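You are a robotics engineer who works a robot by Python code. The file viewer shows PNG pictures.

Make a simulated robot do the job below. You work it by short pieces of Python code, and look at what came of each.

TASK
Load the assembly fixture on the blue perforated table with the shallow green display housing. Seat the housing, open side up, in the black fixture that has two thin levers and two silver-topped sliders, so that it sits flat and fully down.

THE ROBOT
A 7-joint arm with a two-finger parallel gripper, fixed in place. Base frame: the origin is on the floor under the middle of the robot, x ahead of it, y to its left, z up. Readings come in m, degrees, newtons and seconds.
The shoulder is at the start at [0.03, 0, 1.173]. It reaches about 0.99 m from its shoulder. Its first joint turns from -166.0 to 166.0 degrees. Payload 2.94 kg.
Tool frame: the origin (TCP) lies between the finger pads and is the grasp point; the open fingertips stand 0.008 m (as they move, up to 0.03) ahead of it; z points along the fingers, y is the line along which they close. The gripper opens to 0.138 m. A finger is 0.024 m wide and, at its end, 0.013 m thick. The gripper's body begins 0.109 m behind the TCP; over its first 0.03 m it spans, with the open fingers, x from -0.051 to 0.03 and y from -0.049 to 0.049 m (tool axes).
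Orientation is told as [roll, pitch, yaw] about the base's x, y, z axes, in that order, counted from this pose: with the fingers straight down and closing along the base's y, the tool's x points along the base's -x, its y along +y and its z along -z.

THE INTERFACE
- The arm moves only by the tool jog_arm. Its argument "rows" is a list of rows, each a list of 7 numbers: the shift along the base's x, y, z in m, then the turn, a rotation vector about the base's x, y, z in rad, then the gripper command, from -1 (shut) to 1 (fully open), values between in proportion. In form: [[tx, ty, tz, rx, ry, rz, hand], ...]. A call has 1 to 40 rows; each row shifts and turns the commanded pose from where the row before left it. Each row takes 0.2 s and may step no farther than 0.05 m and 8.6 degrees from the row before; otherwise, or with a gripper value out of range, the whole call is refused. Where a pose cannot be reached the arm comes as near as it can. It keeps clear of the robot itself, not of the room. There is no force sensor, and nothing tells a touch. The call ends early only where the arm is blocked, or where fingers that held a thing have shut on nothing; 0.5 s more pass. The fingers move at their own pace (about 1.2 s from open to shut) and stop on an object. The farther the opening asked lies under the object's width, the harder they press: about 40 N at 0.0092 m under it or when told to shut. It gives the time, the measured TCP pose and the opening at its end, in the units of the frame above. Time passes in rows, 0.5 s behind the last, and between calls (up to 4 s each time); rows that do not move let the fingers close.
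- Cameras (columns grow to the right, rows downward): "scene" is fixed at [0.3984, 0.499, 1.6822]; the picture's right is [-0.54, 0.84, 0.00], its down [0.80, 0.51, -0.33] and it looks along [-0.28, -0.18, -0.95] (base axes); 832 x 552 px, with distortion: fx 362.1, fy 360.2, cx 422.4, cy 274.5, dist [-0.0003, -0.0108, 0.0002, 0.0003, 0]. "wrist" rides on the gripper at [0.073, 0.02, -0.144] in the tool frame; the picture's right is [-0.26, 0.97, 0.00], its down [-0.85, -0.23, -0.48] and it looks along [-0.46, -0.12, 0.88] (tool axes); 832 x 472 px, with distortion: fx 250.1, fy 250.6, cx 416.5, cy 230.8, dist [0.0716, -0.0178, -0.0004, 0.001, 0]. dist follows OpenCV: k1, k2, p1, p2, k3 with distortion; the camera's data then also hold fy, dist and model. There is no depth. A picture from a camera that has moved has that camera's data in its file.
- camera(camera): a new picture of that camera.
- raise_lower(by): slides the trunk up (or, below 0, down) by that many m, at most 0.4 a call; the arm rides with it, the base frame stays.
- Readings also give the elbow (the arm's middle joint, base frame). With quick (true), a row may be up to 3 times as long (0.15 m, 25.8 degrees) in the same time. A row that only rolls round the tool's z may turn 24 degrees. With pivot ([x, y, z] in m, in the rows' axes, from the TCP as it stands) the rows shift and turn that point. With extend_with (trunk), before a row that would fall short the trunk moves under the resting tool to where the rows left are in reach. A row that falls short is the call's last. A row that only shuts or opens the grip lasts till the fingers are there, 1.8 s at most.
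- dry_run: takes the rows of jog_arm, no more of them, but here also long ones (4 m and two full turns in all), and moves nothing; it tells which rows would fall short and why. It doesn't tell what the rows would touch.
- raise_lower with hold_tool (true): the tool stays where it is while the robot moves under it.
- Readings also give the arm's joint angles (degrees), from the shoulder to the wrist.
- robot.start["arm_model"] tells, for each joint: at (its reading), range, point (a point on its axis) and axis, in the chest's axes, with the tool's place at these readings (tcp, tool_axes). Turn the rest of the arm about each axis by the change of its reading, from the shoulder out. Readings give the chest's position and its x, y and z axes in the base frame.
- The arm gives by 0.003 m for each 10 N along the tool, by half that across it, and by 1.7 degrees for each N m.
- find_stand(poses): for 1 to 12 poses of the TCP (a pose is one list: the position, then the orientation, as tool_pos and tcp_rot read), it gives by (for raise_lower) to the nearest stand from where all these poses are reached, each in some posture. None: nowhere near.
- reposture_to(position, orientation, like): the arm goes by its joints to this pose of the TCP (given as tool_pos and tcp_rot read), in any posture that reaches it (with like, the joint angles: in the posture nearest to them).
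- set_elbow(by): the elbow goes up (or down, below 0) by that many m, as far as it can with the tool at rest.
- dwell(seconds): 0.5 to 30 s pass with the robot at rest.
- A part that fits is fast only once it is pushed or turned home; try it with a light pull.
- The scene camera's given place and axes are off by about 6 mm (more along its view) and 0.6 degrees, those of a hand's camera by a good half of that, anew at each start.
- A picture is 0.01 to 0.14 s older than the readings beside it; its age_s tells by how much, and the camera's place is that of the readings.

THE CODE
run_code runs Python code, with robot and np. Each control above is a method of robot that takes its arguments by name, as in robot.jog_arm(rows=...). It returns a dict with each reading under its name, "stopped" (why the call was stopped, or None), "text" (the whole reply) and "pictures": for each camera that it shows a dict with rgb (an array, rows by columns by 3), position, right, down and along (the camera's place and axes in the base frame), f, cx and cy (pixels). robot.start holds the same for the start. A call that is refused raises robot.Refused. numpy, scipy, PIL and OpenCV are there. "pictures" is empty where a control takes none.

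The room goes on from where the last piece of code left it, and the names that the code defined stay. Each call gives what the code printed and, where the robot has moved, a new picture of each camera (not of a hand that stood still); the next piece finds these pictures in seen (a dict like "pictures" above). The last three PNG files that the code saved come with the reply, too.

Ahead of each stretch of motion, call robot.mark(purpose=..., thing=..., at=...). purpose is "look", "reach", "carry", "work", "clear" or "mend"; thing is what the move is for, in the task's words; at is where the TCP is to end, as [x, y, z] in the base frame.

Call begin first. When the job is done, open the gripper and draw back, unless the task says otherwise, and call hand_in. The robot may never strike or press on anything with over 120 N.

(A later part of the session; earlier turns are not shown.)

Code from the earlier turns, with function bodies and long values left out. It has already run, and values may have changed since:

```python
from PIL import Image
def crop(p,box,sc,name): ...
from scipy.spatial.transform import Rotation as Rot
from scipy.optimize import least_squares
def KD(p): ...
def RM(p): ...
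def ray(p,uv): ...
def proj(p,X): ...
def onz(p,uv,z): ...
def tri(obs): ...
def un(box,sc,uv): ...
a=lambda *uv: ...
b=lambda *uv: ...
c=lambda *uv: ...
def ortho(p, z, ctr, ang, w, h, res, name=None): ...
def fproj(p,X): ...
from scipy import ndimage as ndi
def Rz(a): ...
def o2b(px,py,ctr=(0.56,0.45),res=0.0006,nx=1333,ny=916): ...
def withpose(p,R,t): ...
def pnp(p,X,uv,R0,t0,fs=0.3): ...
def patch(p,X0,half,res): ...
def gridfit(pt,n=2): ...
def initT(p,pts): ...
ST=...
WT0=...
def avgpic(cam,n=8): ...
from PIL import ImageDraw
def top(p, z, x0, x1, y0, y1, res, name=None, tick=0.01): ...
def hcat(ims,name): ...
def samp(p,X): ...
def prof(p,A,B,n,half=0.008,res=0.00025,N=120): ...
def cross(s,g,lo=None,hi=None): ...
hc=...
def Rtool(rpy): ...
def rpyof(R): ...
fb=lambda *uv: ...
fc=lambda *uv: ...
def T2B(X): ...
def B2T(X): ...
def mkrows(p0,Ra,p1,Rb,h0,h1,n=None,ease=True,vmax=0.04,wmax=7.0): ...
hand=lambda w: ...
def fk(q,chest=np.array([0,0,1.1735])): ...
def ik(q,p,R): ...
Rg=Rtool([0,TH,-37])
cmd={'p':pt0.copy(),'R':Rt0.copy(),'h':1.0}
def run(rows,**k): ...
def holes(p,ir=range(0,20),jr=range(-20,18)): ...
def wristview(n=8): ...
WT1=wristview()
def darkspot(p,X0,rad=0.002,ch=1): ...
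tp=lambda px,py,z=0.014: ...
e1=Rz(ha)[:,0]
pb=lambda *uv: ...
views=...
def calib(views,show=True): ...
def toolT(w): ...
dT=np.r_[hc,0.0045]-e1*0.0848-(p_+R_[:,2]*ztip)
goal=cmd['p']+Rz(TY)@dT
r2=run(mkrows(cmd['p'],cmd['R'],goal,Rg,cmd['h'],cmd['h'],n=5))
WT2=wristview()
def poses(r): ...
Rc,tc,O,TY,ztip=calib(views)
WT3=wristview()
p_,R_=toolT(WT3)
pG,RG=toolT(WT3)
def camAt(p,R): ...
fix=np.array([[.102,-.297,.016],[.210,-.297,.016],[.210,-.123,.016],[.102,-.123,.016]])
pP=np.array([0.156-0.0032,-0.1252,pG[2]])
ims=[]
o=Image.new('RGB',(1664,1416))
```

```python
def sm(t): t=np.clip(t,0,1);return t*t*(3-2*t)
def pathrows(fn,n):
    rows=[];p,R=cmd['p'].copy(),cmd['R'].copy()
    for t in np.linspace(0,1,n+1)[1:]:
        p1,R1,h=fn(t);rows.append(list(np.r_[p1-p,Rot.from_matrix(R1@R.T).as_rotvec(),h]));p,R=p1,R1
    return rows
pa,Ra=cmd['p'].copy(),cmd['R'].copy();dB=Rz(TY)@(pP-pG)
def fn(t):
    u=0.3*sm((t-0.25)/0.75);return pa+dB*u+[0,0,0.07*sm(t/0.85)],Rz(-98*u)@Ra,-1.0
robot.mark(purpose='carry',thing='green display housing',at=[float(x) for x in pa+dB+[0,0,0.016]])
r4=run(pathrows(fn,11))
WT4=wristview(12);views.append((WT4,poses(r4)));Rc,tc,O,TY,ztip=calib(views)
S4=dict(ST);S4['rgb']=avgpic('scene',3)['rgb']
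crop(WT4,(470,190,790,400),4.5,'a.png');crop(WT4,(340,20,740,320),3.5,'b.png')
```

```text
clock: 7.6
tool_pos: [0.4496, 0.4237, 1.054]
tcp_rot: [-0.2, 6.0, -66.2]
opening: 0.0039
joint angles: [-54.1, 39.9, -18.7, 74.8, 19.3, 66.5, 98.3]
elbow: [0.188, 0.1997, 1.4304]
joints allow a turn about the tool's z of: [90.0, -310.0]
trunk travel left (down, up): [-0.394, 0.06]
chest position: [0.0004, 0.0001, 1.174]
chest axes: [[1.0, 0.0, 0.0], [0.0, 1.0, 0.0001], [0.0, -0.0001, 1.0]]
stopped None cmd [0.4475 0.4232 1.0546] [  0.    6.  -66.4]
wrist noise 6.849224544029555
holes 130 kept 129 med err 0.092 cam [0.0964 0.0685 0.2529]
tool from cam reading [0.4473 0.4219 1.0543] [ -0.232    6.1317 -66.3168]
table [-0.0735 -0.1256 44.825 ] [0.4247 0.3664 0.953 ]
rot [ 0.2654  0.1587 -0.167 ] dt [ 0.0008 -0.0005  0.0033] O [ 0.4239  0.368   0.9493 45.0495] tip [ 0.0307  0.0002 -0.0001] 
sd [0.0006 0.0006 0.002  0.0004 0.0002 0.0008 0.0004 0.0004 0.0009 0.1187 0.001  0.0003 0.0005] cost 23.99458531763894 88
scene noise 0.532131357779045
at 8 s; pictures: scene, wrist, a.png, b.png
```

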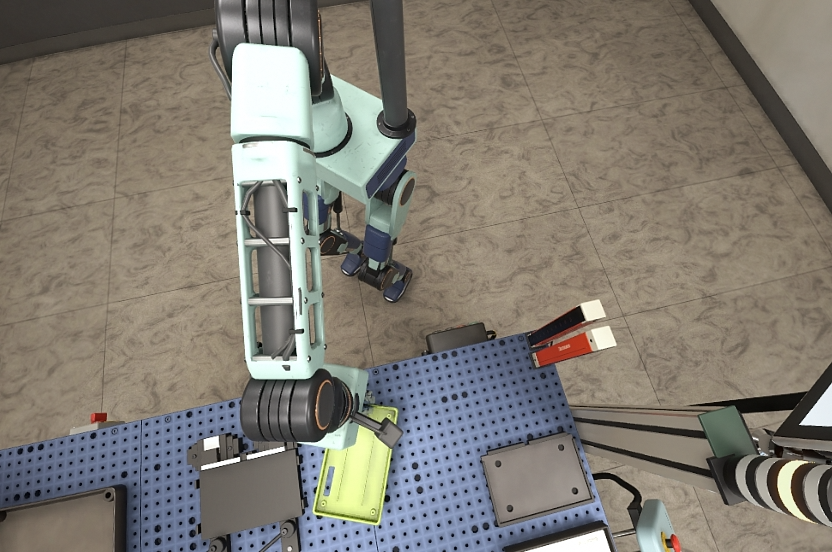

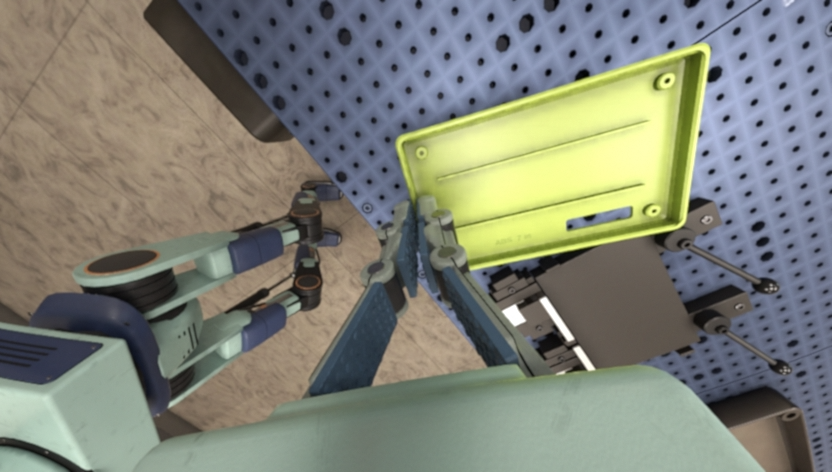

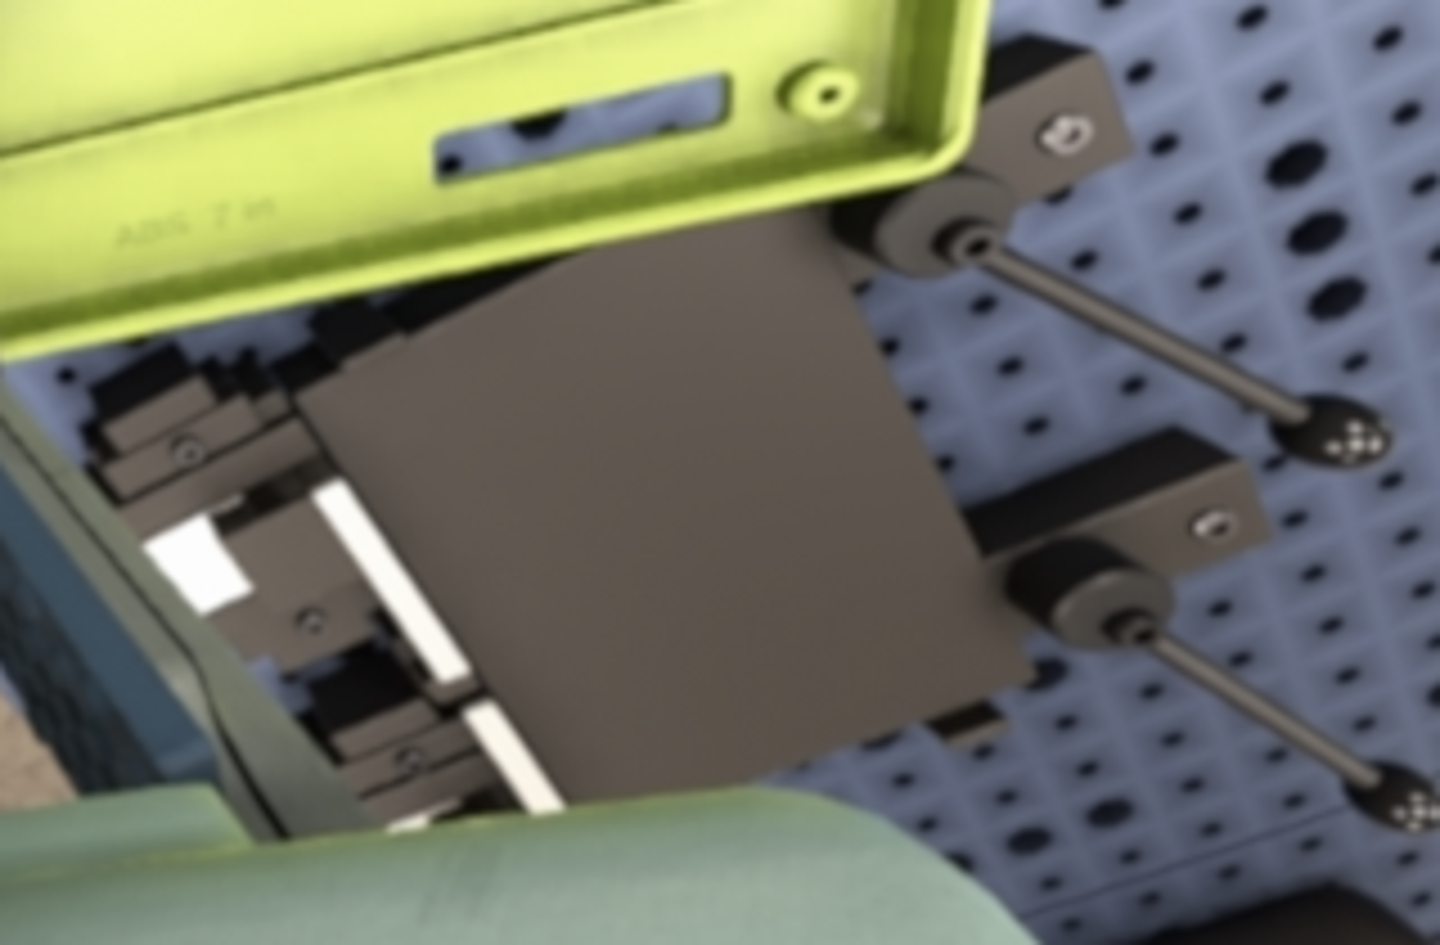

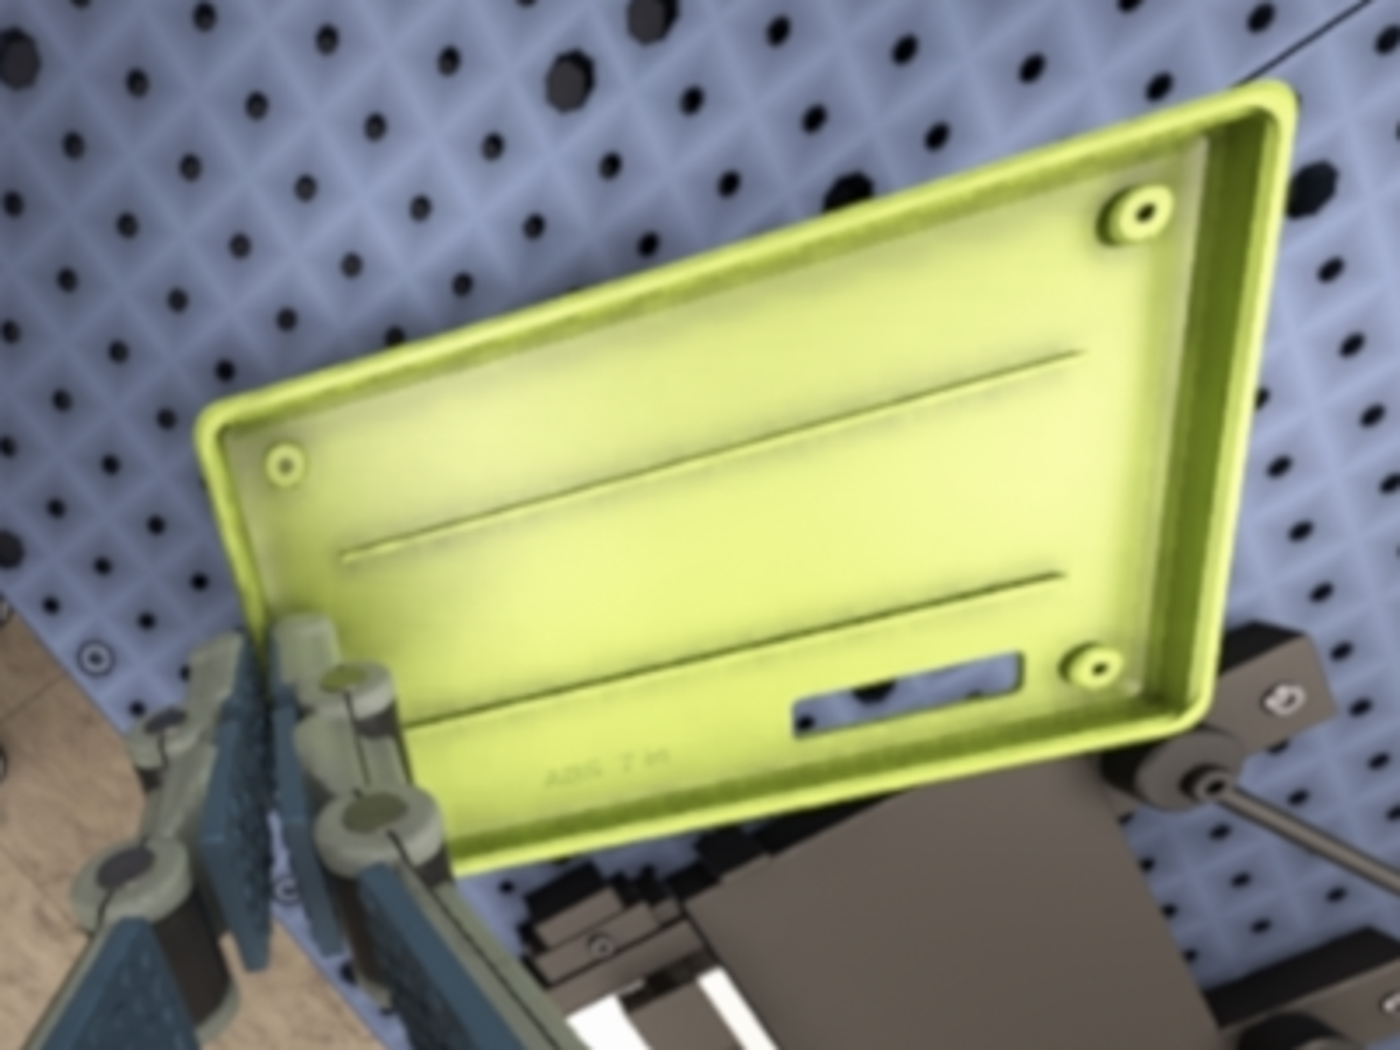

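```python
def bright(p,g=0.7):
    q=dict(p);q['rgb']=(255*(p['rgb']/255.)**g).astype(np.uint8);return q
hcat([top(bright(p),0.016,0.04,0.27,-0.32,-0.10,0.00027) for p in(ST,WT4)],'a.png')
hcat([top(bright(p),0.030,0.04,0.27,-0.32,-0.10,0.00027) for p in(ST,WT4)],'b.png')
def edges(p,A,B,n,half=0.012,res=0.0002,thr=1.5,sig=0.0004,w=(.299,.587,.114)):
    s_,P=prof(p,A,B,n,half,res);g=P.mean(0)@np.array(w);d=ndi.gaussian_filter1d(g,sig/res,order=1)/res*1e-3;a_=abs(d)
    M=(np.array(A)+B)/2;out=[]
    for k in range(2,len(d)-2):
        if a_[k]>thr and a_[k]>=a_[max(0,k-5):k+6].max():
            lo=k;hi=k
            while lo>0 and d[lo-1]*np.sign(d[k])>0.5*a_[k]:lo-=1
            while hi<len(d)-1 and d[hi+1]*np.sign(d[k])>0.5*a_[k]:hi+=1
            ww=a_[lo:hi+1]-0.5*a_[k];sk=(s_[lo:hi+1]*ww).sum()/ww.sum()
            out.append((round(float((M+sk*np.array(n))@np.abs(n))*1000,2),round(float(d[k]),1)))
    return out
for nm,A,B,n in(('bed far',(.21,-.235),(.21,-.175),(1,0,0)),('bed right',(.14,-.297),(.178,-.297),(0,1,0)),('bed right2',(.16,-.297),(.178,-.297),(0,1,0)),('bed left',(.135,-.123),(.16,-.123),(0,1,0)),('tabR far',(.19,-.302),(.197,-.302),(0,1,0)),('tabL near',(.118,-.121),(.127,-.121),(0,1,0)),('bar',(.1,-.2),(.1,-.16),(1,0,0)),('bed near',(.1,-.136),(.1,-.128),(1,0,0))):
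    for pn,p in(('S',ST),('W4',WT4),('W0',WT0)): print(nm,pn,edges(p,(*A,.016),(*B,.016),n,half=0.014,thr=3))
```

```text
bed far S [(211.34, 8.0), (214.49, -11.1), (218.91, 12.1), (219.36, 3.6)]
bed far W4 [(210.91, -7.5), (214.23, 7.3), (215.65, 3.1)]
bed far W0 []
bed right S [(-308.34, 7.5), (-307.02, 4.9), (-306.68, 3.3), (-296.23, -14.1), (-293.94, 3.1)]
bed right W4 [(-300.92, -5.0)]
bed right W0 [(-305.25, -3.0)]
bed right2 S [(-305.76, 4.3), (-305.36, 8.5), (-296.59, -13.2)]
bed right2 W4 [(-300.87, -6.5), (-296.38, 3.9)]
bed right2 W0 [(-305.44, -4.4)]
bed left S [(-124.32, -41.2), (-119.06, 36.2), (-116.36, -13.1), (-112.33, 15.8)]
bed left W4 [(-123.69, -26.2), (-115.8, 22.4)]
bed left W0 [(-122.92, -12.8), (-113.02, 11.5)]
tabR far S [(-314.55, -18.5), (-309.48, 8.6), (-304.86, 10.8), (-300.96, -60.5), (-295.86, 47.7)]
tabR far W4 [(-315.31, -6.9), (-311.7, 9.7), (-305.14, -19.7), (-296.71, 15.4)]
tabR far W0 [(-304.43, -8.0), (-295.5, 6.6)]
tabL near S [(-125.28, -23.8), (-122.69, 20.0), (-119.81, -54.8), (-112.79, 36.0), (-112.66, 5.6)]
tabL near W4 [(-121.7, -24.4), (-107.67, 17.4)]
tabL near W0 [(-121.42, -10.9), (-110.39, 9.9)]
bar S [(89.08, -6.1), (94.33, 73.0), (101.85, -76.5), (104.52, 12.0)]
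bar W4 [(88.66, -3.9), (93.42, 61.7), (101.57, -69.0)]
bar W0 [(103.08, 25.7), (112.08, -22.8)]
bed near S [(100.73, -26.0), (103.52, 26.0)]
bed near W4 [(100.69, -14.2), (103.19, 18.1)]
bed near W0 []
at 8 s; pictures: a.png, b.png
```

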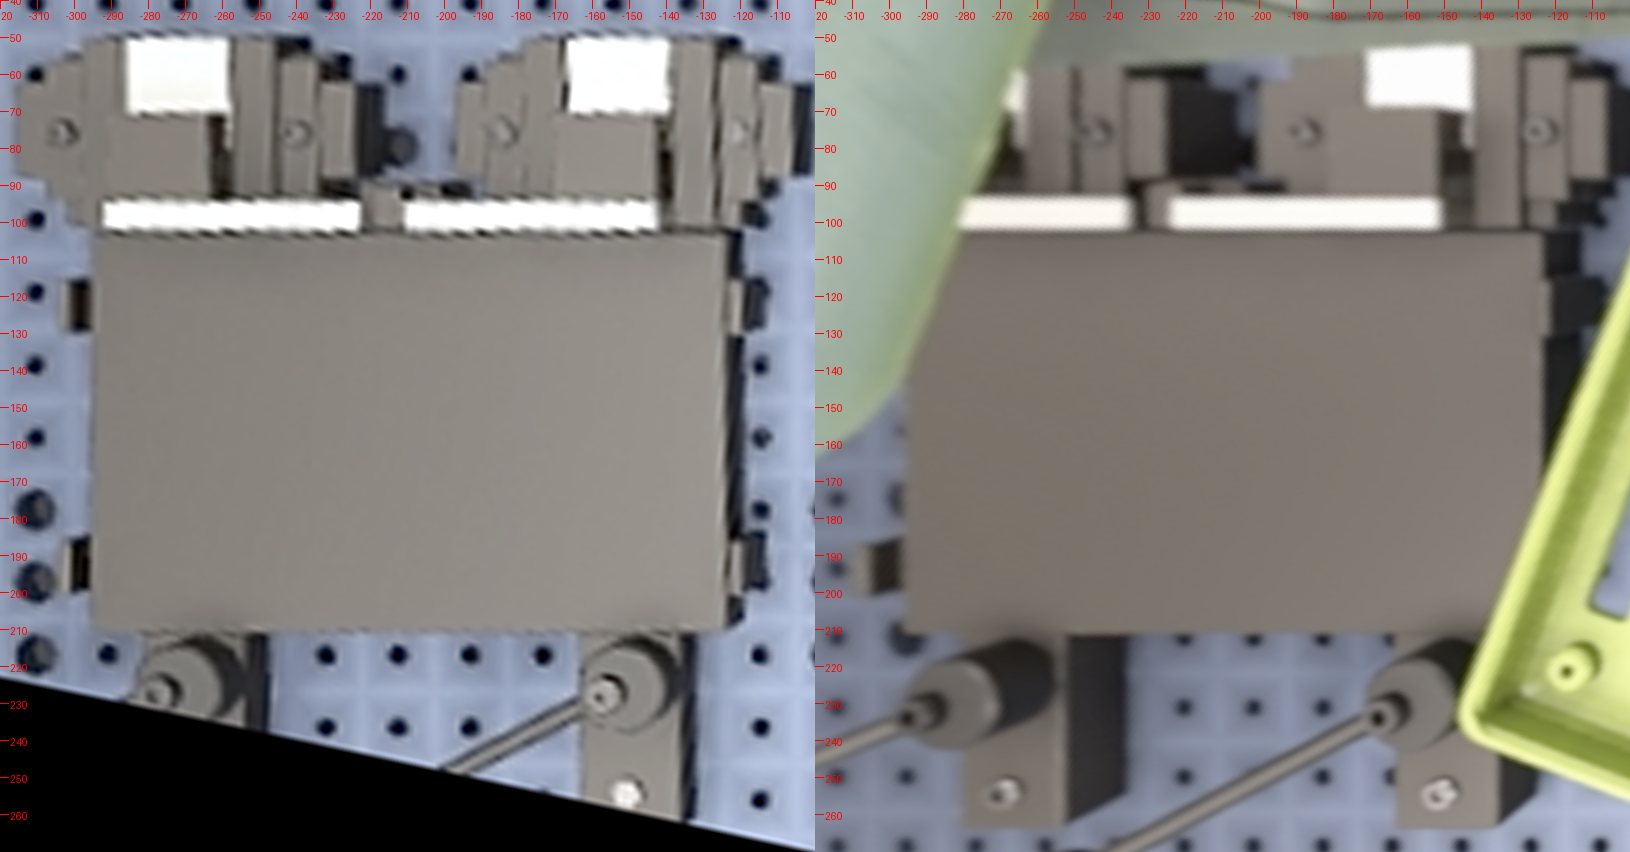

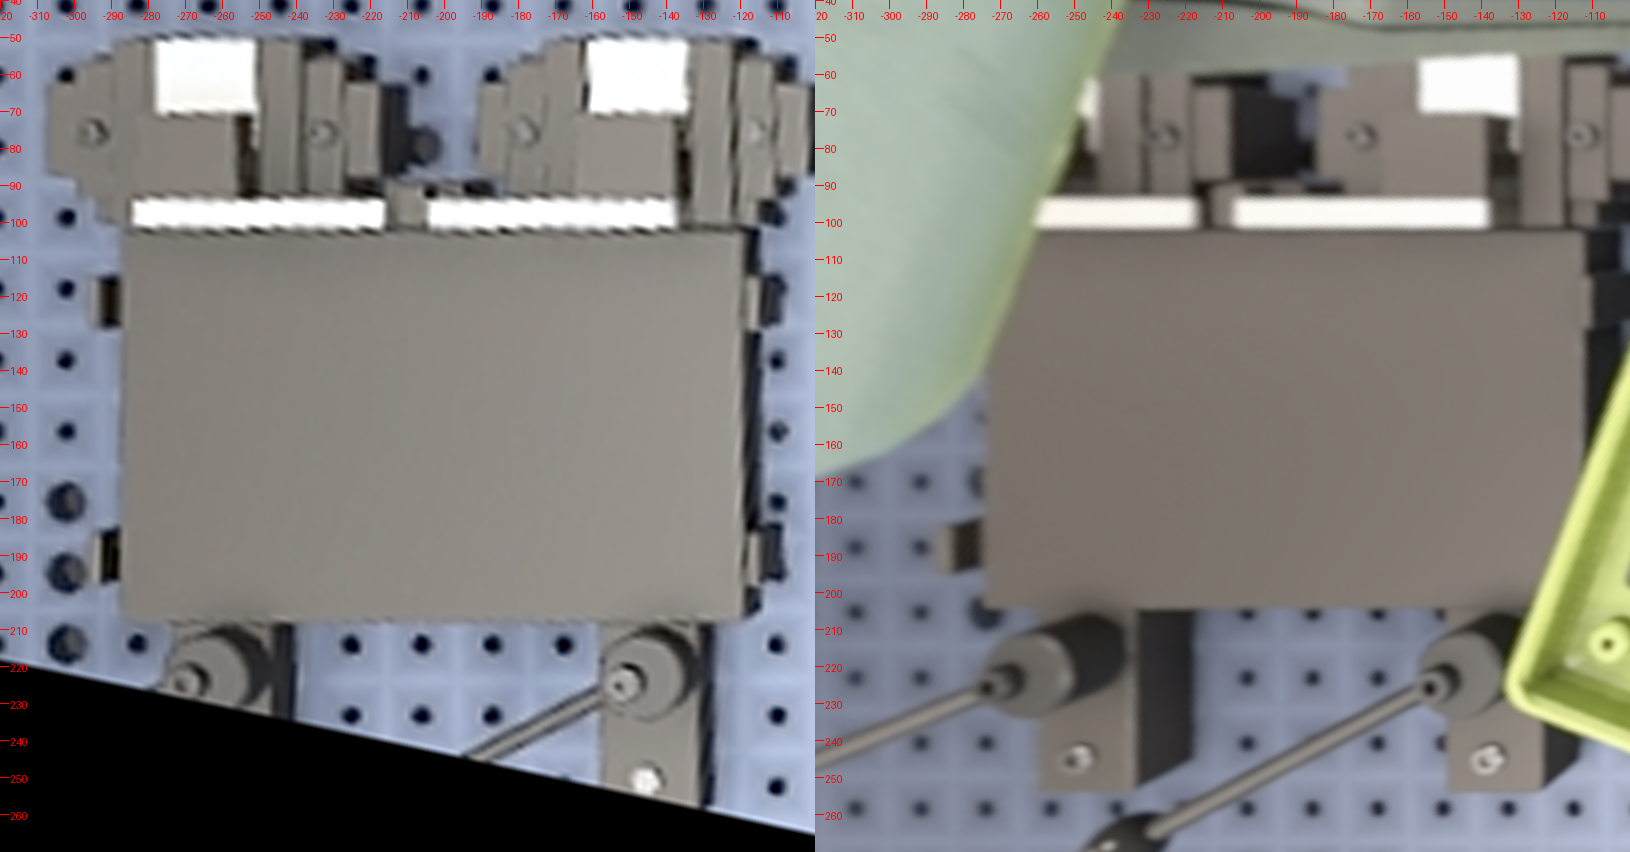

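```python
for pn,p in(('S',ST),('W4',WT4)):
    for y in(-.1465,-.2625): print('cam',pn,y,edges(p,(.2225,y-.002,.030),(.2225,y+.002,.030),(1,0,0),half=0.016,thr=3))
def inH(p,Rh,th): return withpose(p,Rh.T@RM(p),Rh.T@(p['position']-th))
RH0=Rz(8.03);tH0=np.array([0.09893,0.10007,0])
REF=inH(WT2,RH0,tH0)
BX=np.array([[-.072,.04,.0068],[.072,.04,.0068],[.072,-.04,.0068]])
BXr=np.array([onz(REF,darkspot(REF,b_),.0068) for b_ in BX]);print(BXr)
segs=[]
for y in(-.04,-.02,0,.02): segs+=[((.0835,y,.013),(.0835,y+.02,.013),(1,0,0),.002),((.0835,y,.002),(.0835,y+.02,.002),(1,0,0),.002)]
for x in(-.03,0,.03,.05): segs+=[((x,-.051,.013),(x+.025,-.051,.013),(0,1,0),.0015)]
for x in(-.045,-.02,.005,.03): segs+=[((x,.02,.003),(x+.025,.02,.003),(0,1,0),.002),((x,-.02,.003),(x+.025,-.02,.003),(0,1,0),.002)]
for x in(-.075,-.045,-.015,.015,.045): segs+=[((x,.0535,.013),(x+.03,.0535,.013),(0,1,0),.002)]
segs+=[((-.0865,.025,.013),(-.0865,.046,.013),(1,0,0),.002)]
def gprof(p,sg,ex):
    s_,P=prof(p,sg[0],sg[1],sg[2],half=sg[3]+ex+.001,res=.0001,N=30);return ndi.gaussian_filter1d(P.mean(0)[:,:2].mean(1),3,order=1)[10:-10]
refs=[gprof(REF,sg,0) for sg in segs]
def hpose(p,Rh,th,show=True):
    for it in range(3):
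        q=inH(p,Rh,th);U=np.array([darkspot(q,b_) for b_ in BXr]);L_=[]
        for sg,rf in zip(segs,refs):
            g=gprof(q,sg,.002);cc=np.array([g[k:k+len(rf)]@rf/np.linalg.norm(g[k:k+len(rf)])/np.linalg.norm(rf) for k in range(len(g)-len(rf)+1)]);k=cc.argmax()
            if cc[k]<.8 or k in(0,len(cc)-1):continue
            d=(k+0.5*(cc[k-1]-cc[k+1])/(cc[k-1]-2*cc[k]+cc[k+1])-(len(cc)-1)/2)*.0001
            A,B,n=map(np.array,sg[:3]);M=(A+B)/2;u=fproj(q,[M+d*n,M+d*n+(B-A)*.05]);t=u[1]-u[0];t/=np.linalg.norm(t);L_.append((M,u[0],np.array([-t[1],t[0]])))
        M=np.array([l[0] for l in L_]);UU=np.array([l[1] for l in L_]);NN=np.array([l[2] for l in L_])
        def f(x):
            q=inH(p,Rot.from_rotvec(x[:3]).as_matrix()@Rh,th+x[3:]);return np.r_[2*(fproj(q,BXr)-U).ravel(),((fproj(q,M)-UU)*NN).sum(1)]
        r=least_squares(f,np.zeros(6),loss='soft_l1',f_scale=.2);Rh=Rot.from_rotvec(r.x[:3]).as_matrix()@Rh;th=th+r.x[3:]
    if show:
        print('housing',th,Rot.from_matrix(Rh).as_euler('xyz',degrees=True),'n',len(L_),'rms',r.fun.std().round(3))
        print(' bottom corners mm',((CORN@Rh.T+th)*1000).round(1).tolist())
    return Rh,th
CORN=np.array([[-.0863,-.0535,0],[-.0863,.0535,0],[.0863,.0535,0],[.0863,-.0535,0]])
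def carry(wa,Rh,th,wb): D=RM(wb)@RM(wa).T;return D@Rh,wb['position']+D@(th-wa['position'])
H1=hpose(WT1,RH0,tH0);H3=hpose(WT3,RH0,tH0);H4=hpose(WT4,*carry(WT3,*H3,WT4))
hcat([top(inH(p,*H4),0.013,-.1,.1,-.07,.07,0.00022) for p in(S4,WT4)],'a.png')
```

```text
cam S -0.1465 [(208.59, -22.7), (212.4, 35.5), (219.86, -26.2), (222.96, 10.8), (225.85, 9.1), (225.21, 4.8), (233.14, -11.0), (234.94, 12.7)]
cam S -0.2625 [(209.19, -19.8), (212.44, 28.7), (221.21, -8.4), (226.09, 7.2), (229.32, -76.5)]
cam W4 -0.1465 [(209.05, -15.4), (211.86, 18.2), (219.87, -14.2), (226.94, 12.0), (234.64, 4.3)]
cam W4 -0.2625 [(209.41, -13.6), (212.03, 9.4), (220.16, -6.0), (226.51, 5.5), (233.98, 12.9)]
[[-0.072   0.0399  0.0068]
 [ 0.0719  0.0399  0.0068]
 [ 0.0718 -0.04    0.0068]]
housing [0.0989 0.1001 0.0001] [0.0868 0.0752 8.0284] n 26 rms 0.179
 bottom corners mm [[20.9, 35.1, 0.1], [6.0, 141.0, 0.3], [176.9, 165.1, 0.1], [191.8, 59.2, -0.1]]
housing [0.0985 0.1    0.0001] [0.0187 0.0748 8.0304] n 26 rms 0.024
 bottom corners mm [[20.5, 35.0, 0.2], [5.6, 140.9, 0.2], [176.5, 165.0, -0.0], [191.4, 59.1, -0.1]]
housing [ 0.137  -0.0066  0.07  ] [  0.0367   0.455  -21.2004] n 26 rms 0.184
 bottom corners mm [[37.2, -25.3, 70.6], [75.8, 74.5, 70.7], [236.8, 12.1, 69.3], [198.1, -87.7, 69.3]]
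at 8 s; pictures: a.png
```

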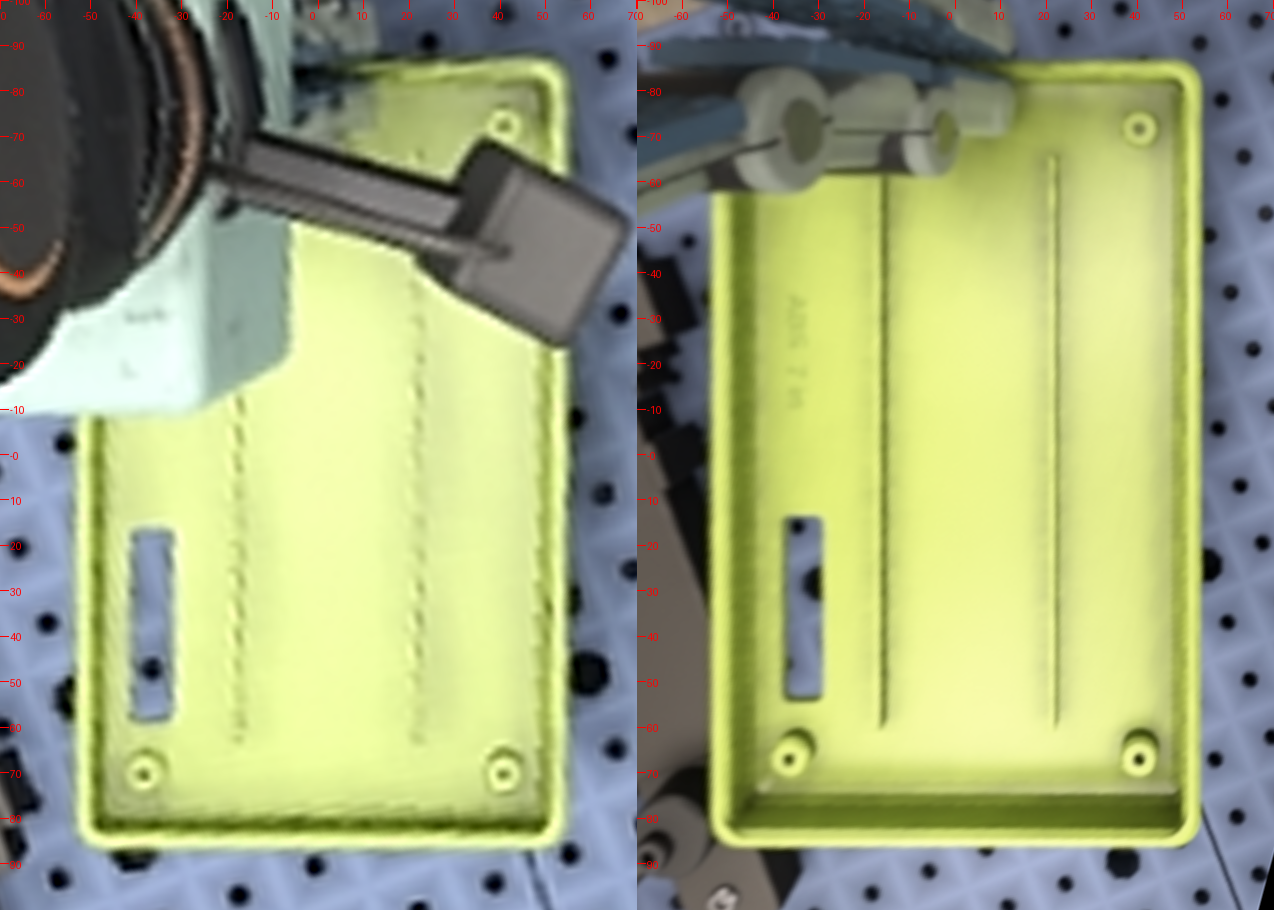

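```python
FC=np.array([0.1567,-0.210,0.016]);RF=Rz(-90)
def goalfor(w,H,dz):
    p,R=toolT(w);D=RF@H[0].T;pn=FC+[0,0,dz]+D@(p-H[1])
    return cmd['p']+Rz(TY)@(pn-p),Rz(TY)@D@Rz(-TY)@cmd['R']
pb_,Rb=goalfor(WT4,H4,0.022);pa,Ra=cmd['p'].copy(),cmd['R'].copy();rv=Rot.from_matrix(Rb@Ra.T).as_rotvec();print(pb_,rpyof(Rb))
def fn(t):
    u=sm(t/0.88);v=sm((t-0.5)/0.5);return pa+(pb_-pa)*np.array([u,u,v]),Rot.from_rotvec(rv*u).as_matrix()@Ra,-1.0
rows=pathrows(fn,16);dr=robot.dry_run(rows=[[float(x) for x in w] for w in rows])['text'];print(dr)
if 'every row is in reach' in dr:
    robot.mark(purpose='carry',thing='green display housing',at=[float(x) for x in pb_-[0,0,0.022]])
    r5=run(rows)
    WT5=wristview(12);H5=hpose(WT5,*carry(WT4,*H4,WT5))
    crop(bright(WT5),(330,0,780,340),3.2,'a.png');top(bright(WT5),0.030,0.04,0.27,-0.34,-0.09,0.00025,'b.png')
```

```text
[0.6191 0.3887 1.0219] [   0.4577    5.9651 -135.1517]
every row is in reach
clock: 11.0
tool_pos: [0.6205, 0.3901, 1.0228]
tcp_rot: [0.4, 6.2, -135.1]
opening: 0.0039
joint angles: [-43.7, 62.1, -31.2, 41.6, 29.5, 75.3, 158.0]
elbow: [0.2817, 0.2131, 1.315]
joints allow a turn about the tool's z of: [20.0, -350.0]
trunk travel left (down, up): [-0.394, 0.06]
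chest position: [0.0005, 0.0003, 1.174]
chest axes: [[1.0, 0.0, -0.0001], [0.0, 1.0, -0.0001], [0.0001, 0.0001, 1.0]]
stopped None cmd [0.6191 0.3887 1.0219] [   0.4577    5.9651 -135.1517]
wrist noise 3.22899131989906
holes 331 kept 329 med err 0.098 cam [ 0.2111 -0.1424  0.2211]
tool from cam reading [0.6181 0.3916 1.0233] [   0.2397    6.2912 -135.0438]
table [-0.0652  0.1232 44.9019] [0.4224 0.3685 0.9546]
housing [ 0.1566 -0.2089  0.0382] [  0.2712   0.164  -90.0484] n 26 rms 0.245
 bottom corners mm [[103.2, -122.6, 38.2], [210.1, -122.7, 38.7], [210.0, -295.3, 38.2], [103.0, -295.2, 37.7]]
at 11 s; pictures: scene, wrist, a.png, b.png
```

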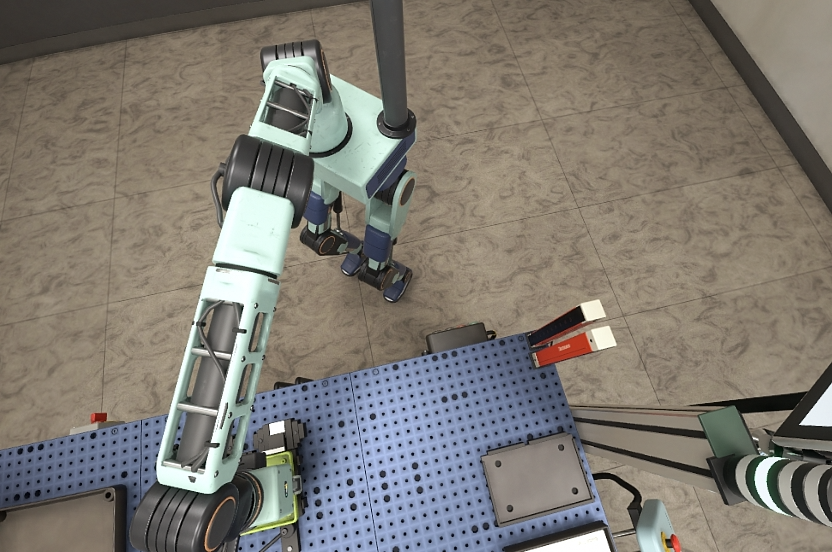

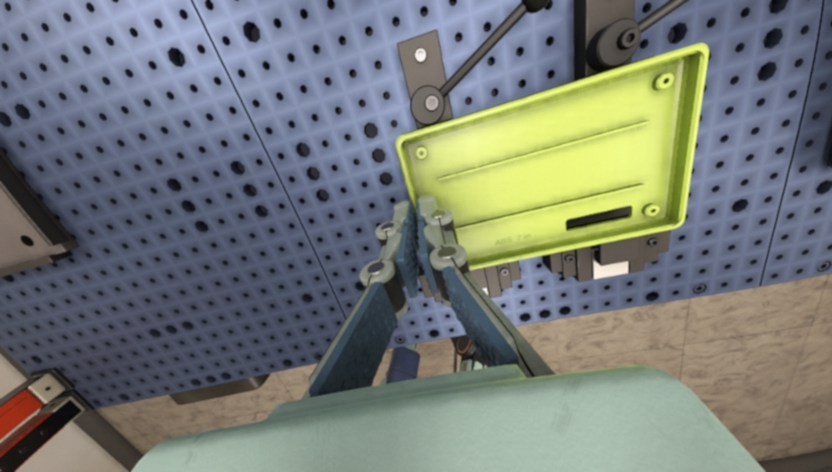

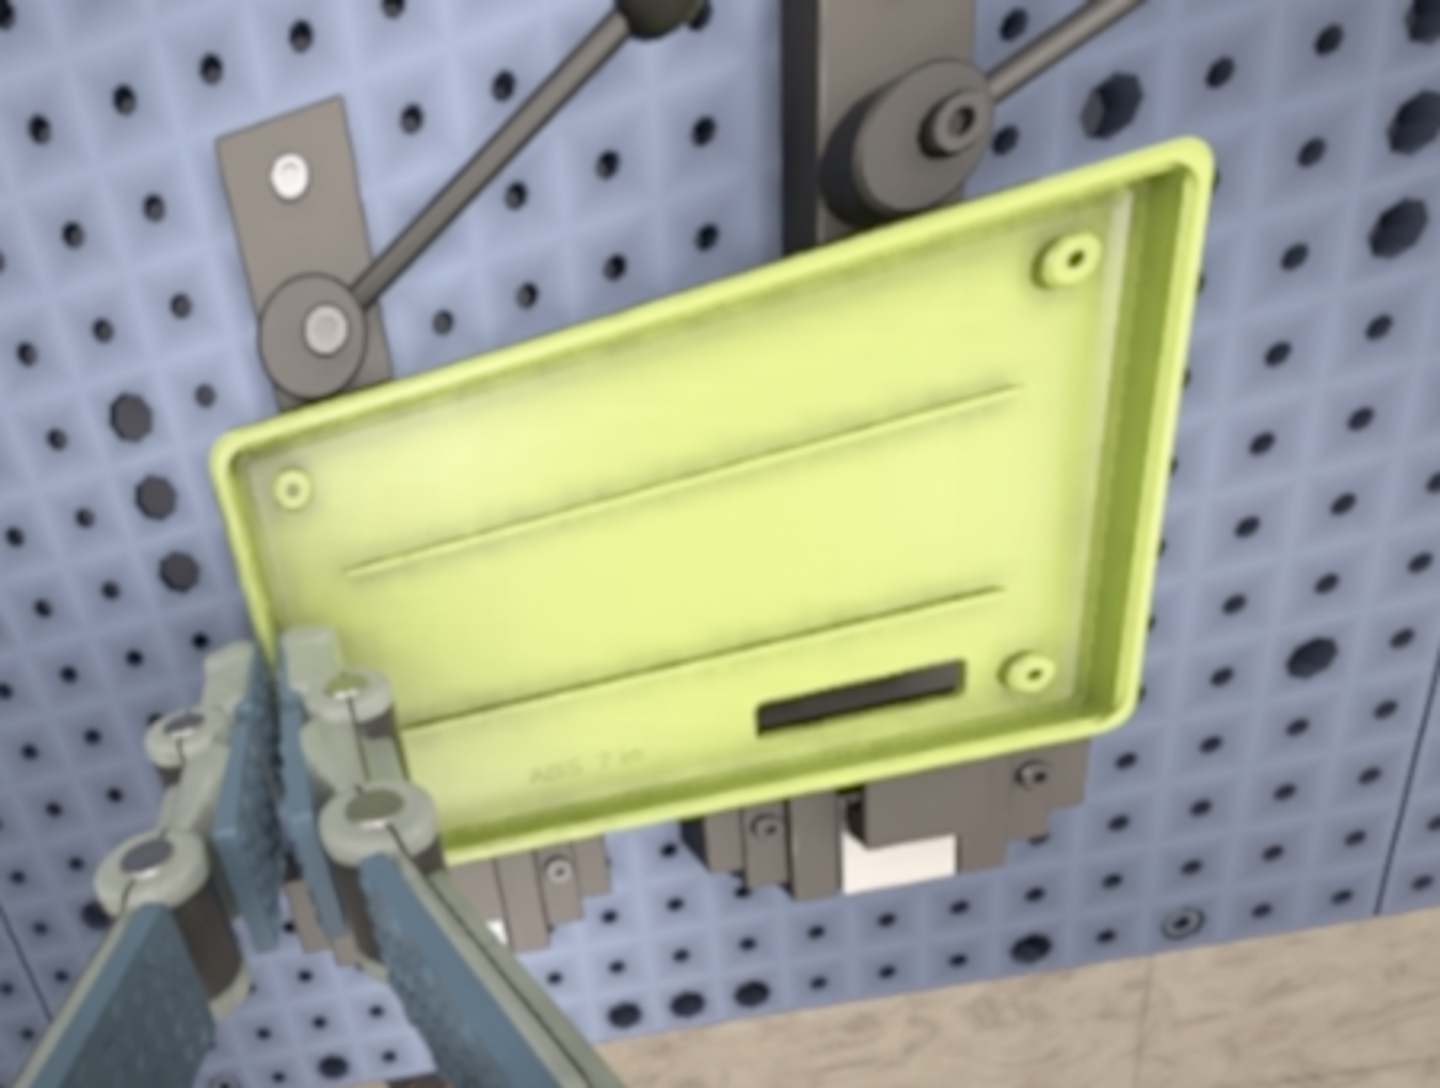

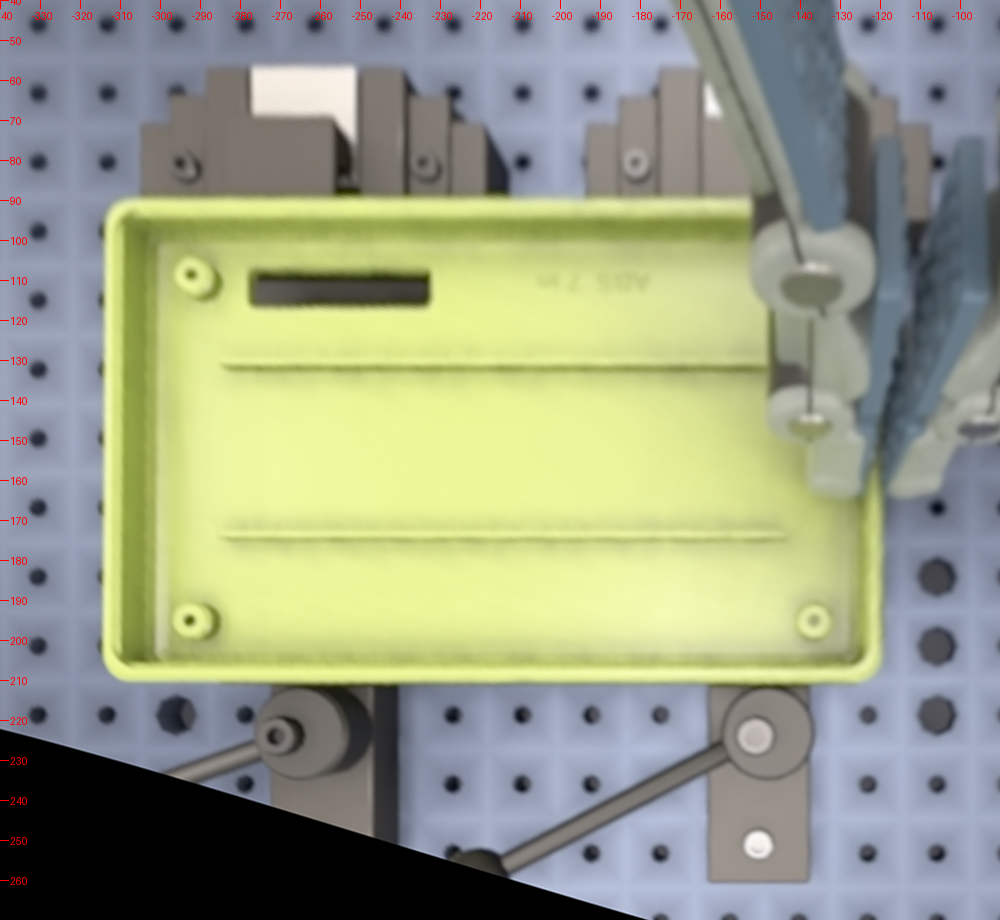

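```python
pb_,Rb=goalfor(WT5,H5,-0.0005);pa,Ra=cmd['p'].copy(),cmd['R'].copy();rv=Rot.from_matrix(Rb@Ra.T).as_rotvec();print(pb_-pa,rpyof(Rb))
def fn(t):
    u=sm(t/0.3);v=sm(t**0.85);return pa+(pb_-pa)*np.array([u,u,v]),Rot.from_rotvec(rv*u).as_matrix()@Ra,-1.0
robot.mark(purpose='carry',thing='green display housing',at=[float(x) for x in pb_])
r6=run(pathrows(fn,8))
WT6=wristview(12);print('rigid carry',carry(WT5,*H5,WT6)[1]);H6=hpose(WT6,*carry(WT5,*H5,WT6))
S6=dict(ST);S6['rgb']=avgpic('scene',3)['rgb']
crop(bright(WT6),(330,0,780,340),3.2,'a.png');top(bright(WT6),0.030,0.04,0.27,-0.34,-0.09,0.00025,'b.png');crop(S6,(200,410,330,552),7,'c.png')
```

```text
[ 0.0008 -0.0005 -0.023 ] [   0.6232    5.6942 -135.0861]
clock: 12.8
tool_pos: [0.62, 0.3881, 1.0]
tcp_rot: [0.8, 5.6, -135.0]
opening: 0.0039
joint angles: [-43.7, 63.9, -30.9, 41.8, 29.4, 73.8, 158.0]
elbow: [0.2844, 0.2226, 1.3025]
joints allow a turn about the tool's z of: [20.0, -350.0]
trunk travel left (down, up): [-0.394, 0.06]
chest position: [0.0004, 0.0002, 1.174]
chest axes: [[1.0, 0.0, 0.0], [0.0, 1.0, 0.0], [0.0, 0.0, 1.0]]
stopped None cmd [0.62   0.3881 0.999 ] [   0.6232    5.6942 -135.0861]
wrist noise 3.7404771153120175
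holes 296 kept 294 med err 0.11 cam [ 0.2132 -0.1425  0.1976]
tool from cam reading [0.6192 0.3894 0.9983] [   0.7866    5.6726 -134.9437]
table [-0.2056  0.1839 44.9041] [0.4222 0.3667 0.9524]
rigid carry [ 0.157  -0.2104  0.0158]
housing [ 0.1568 -0.2104  0.0164] [  0.0973  -0.0393 -89.9639] n 26 rms 0.258
 bottom corners mm [[103.2, -124.1, 16.2], [210.2, -124.1, 16.4], [210.3, -296.7, 16.5], [103.3, -296.7, 16.3]]
scene noise 0.5352567007588908
at 13 s; pictures: scene, wrist, a.png, b.png, c.png
```

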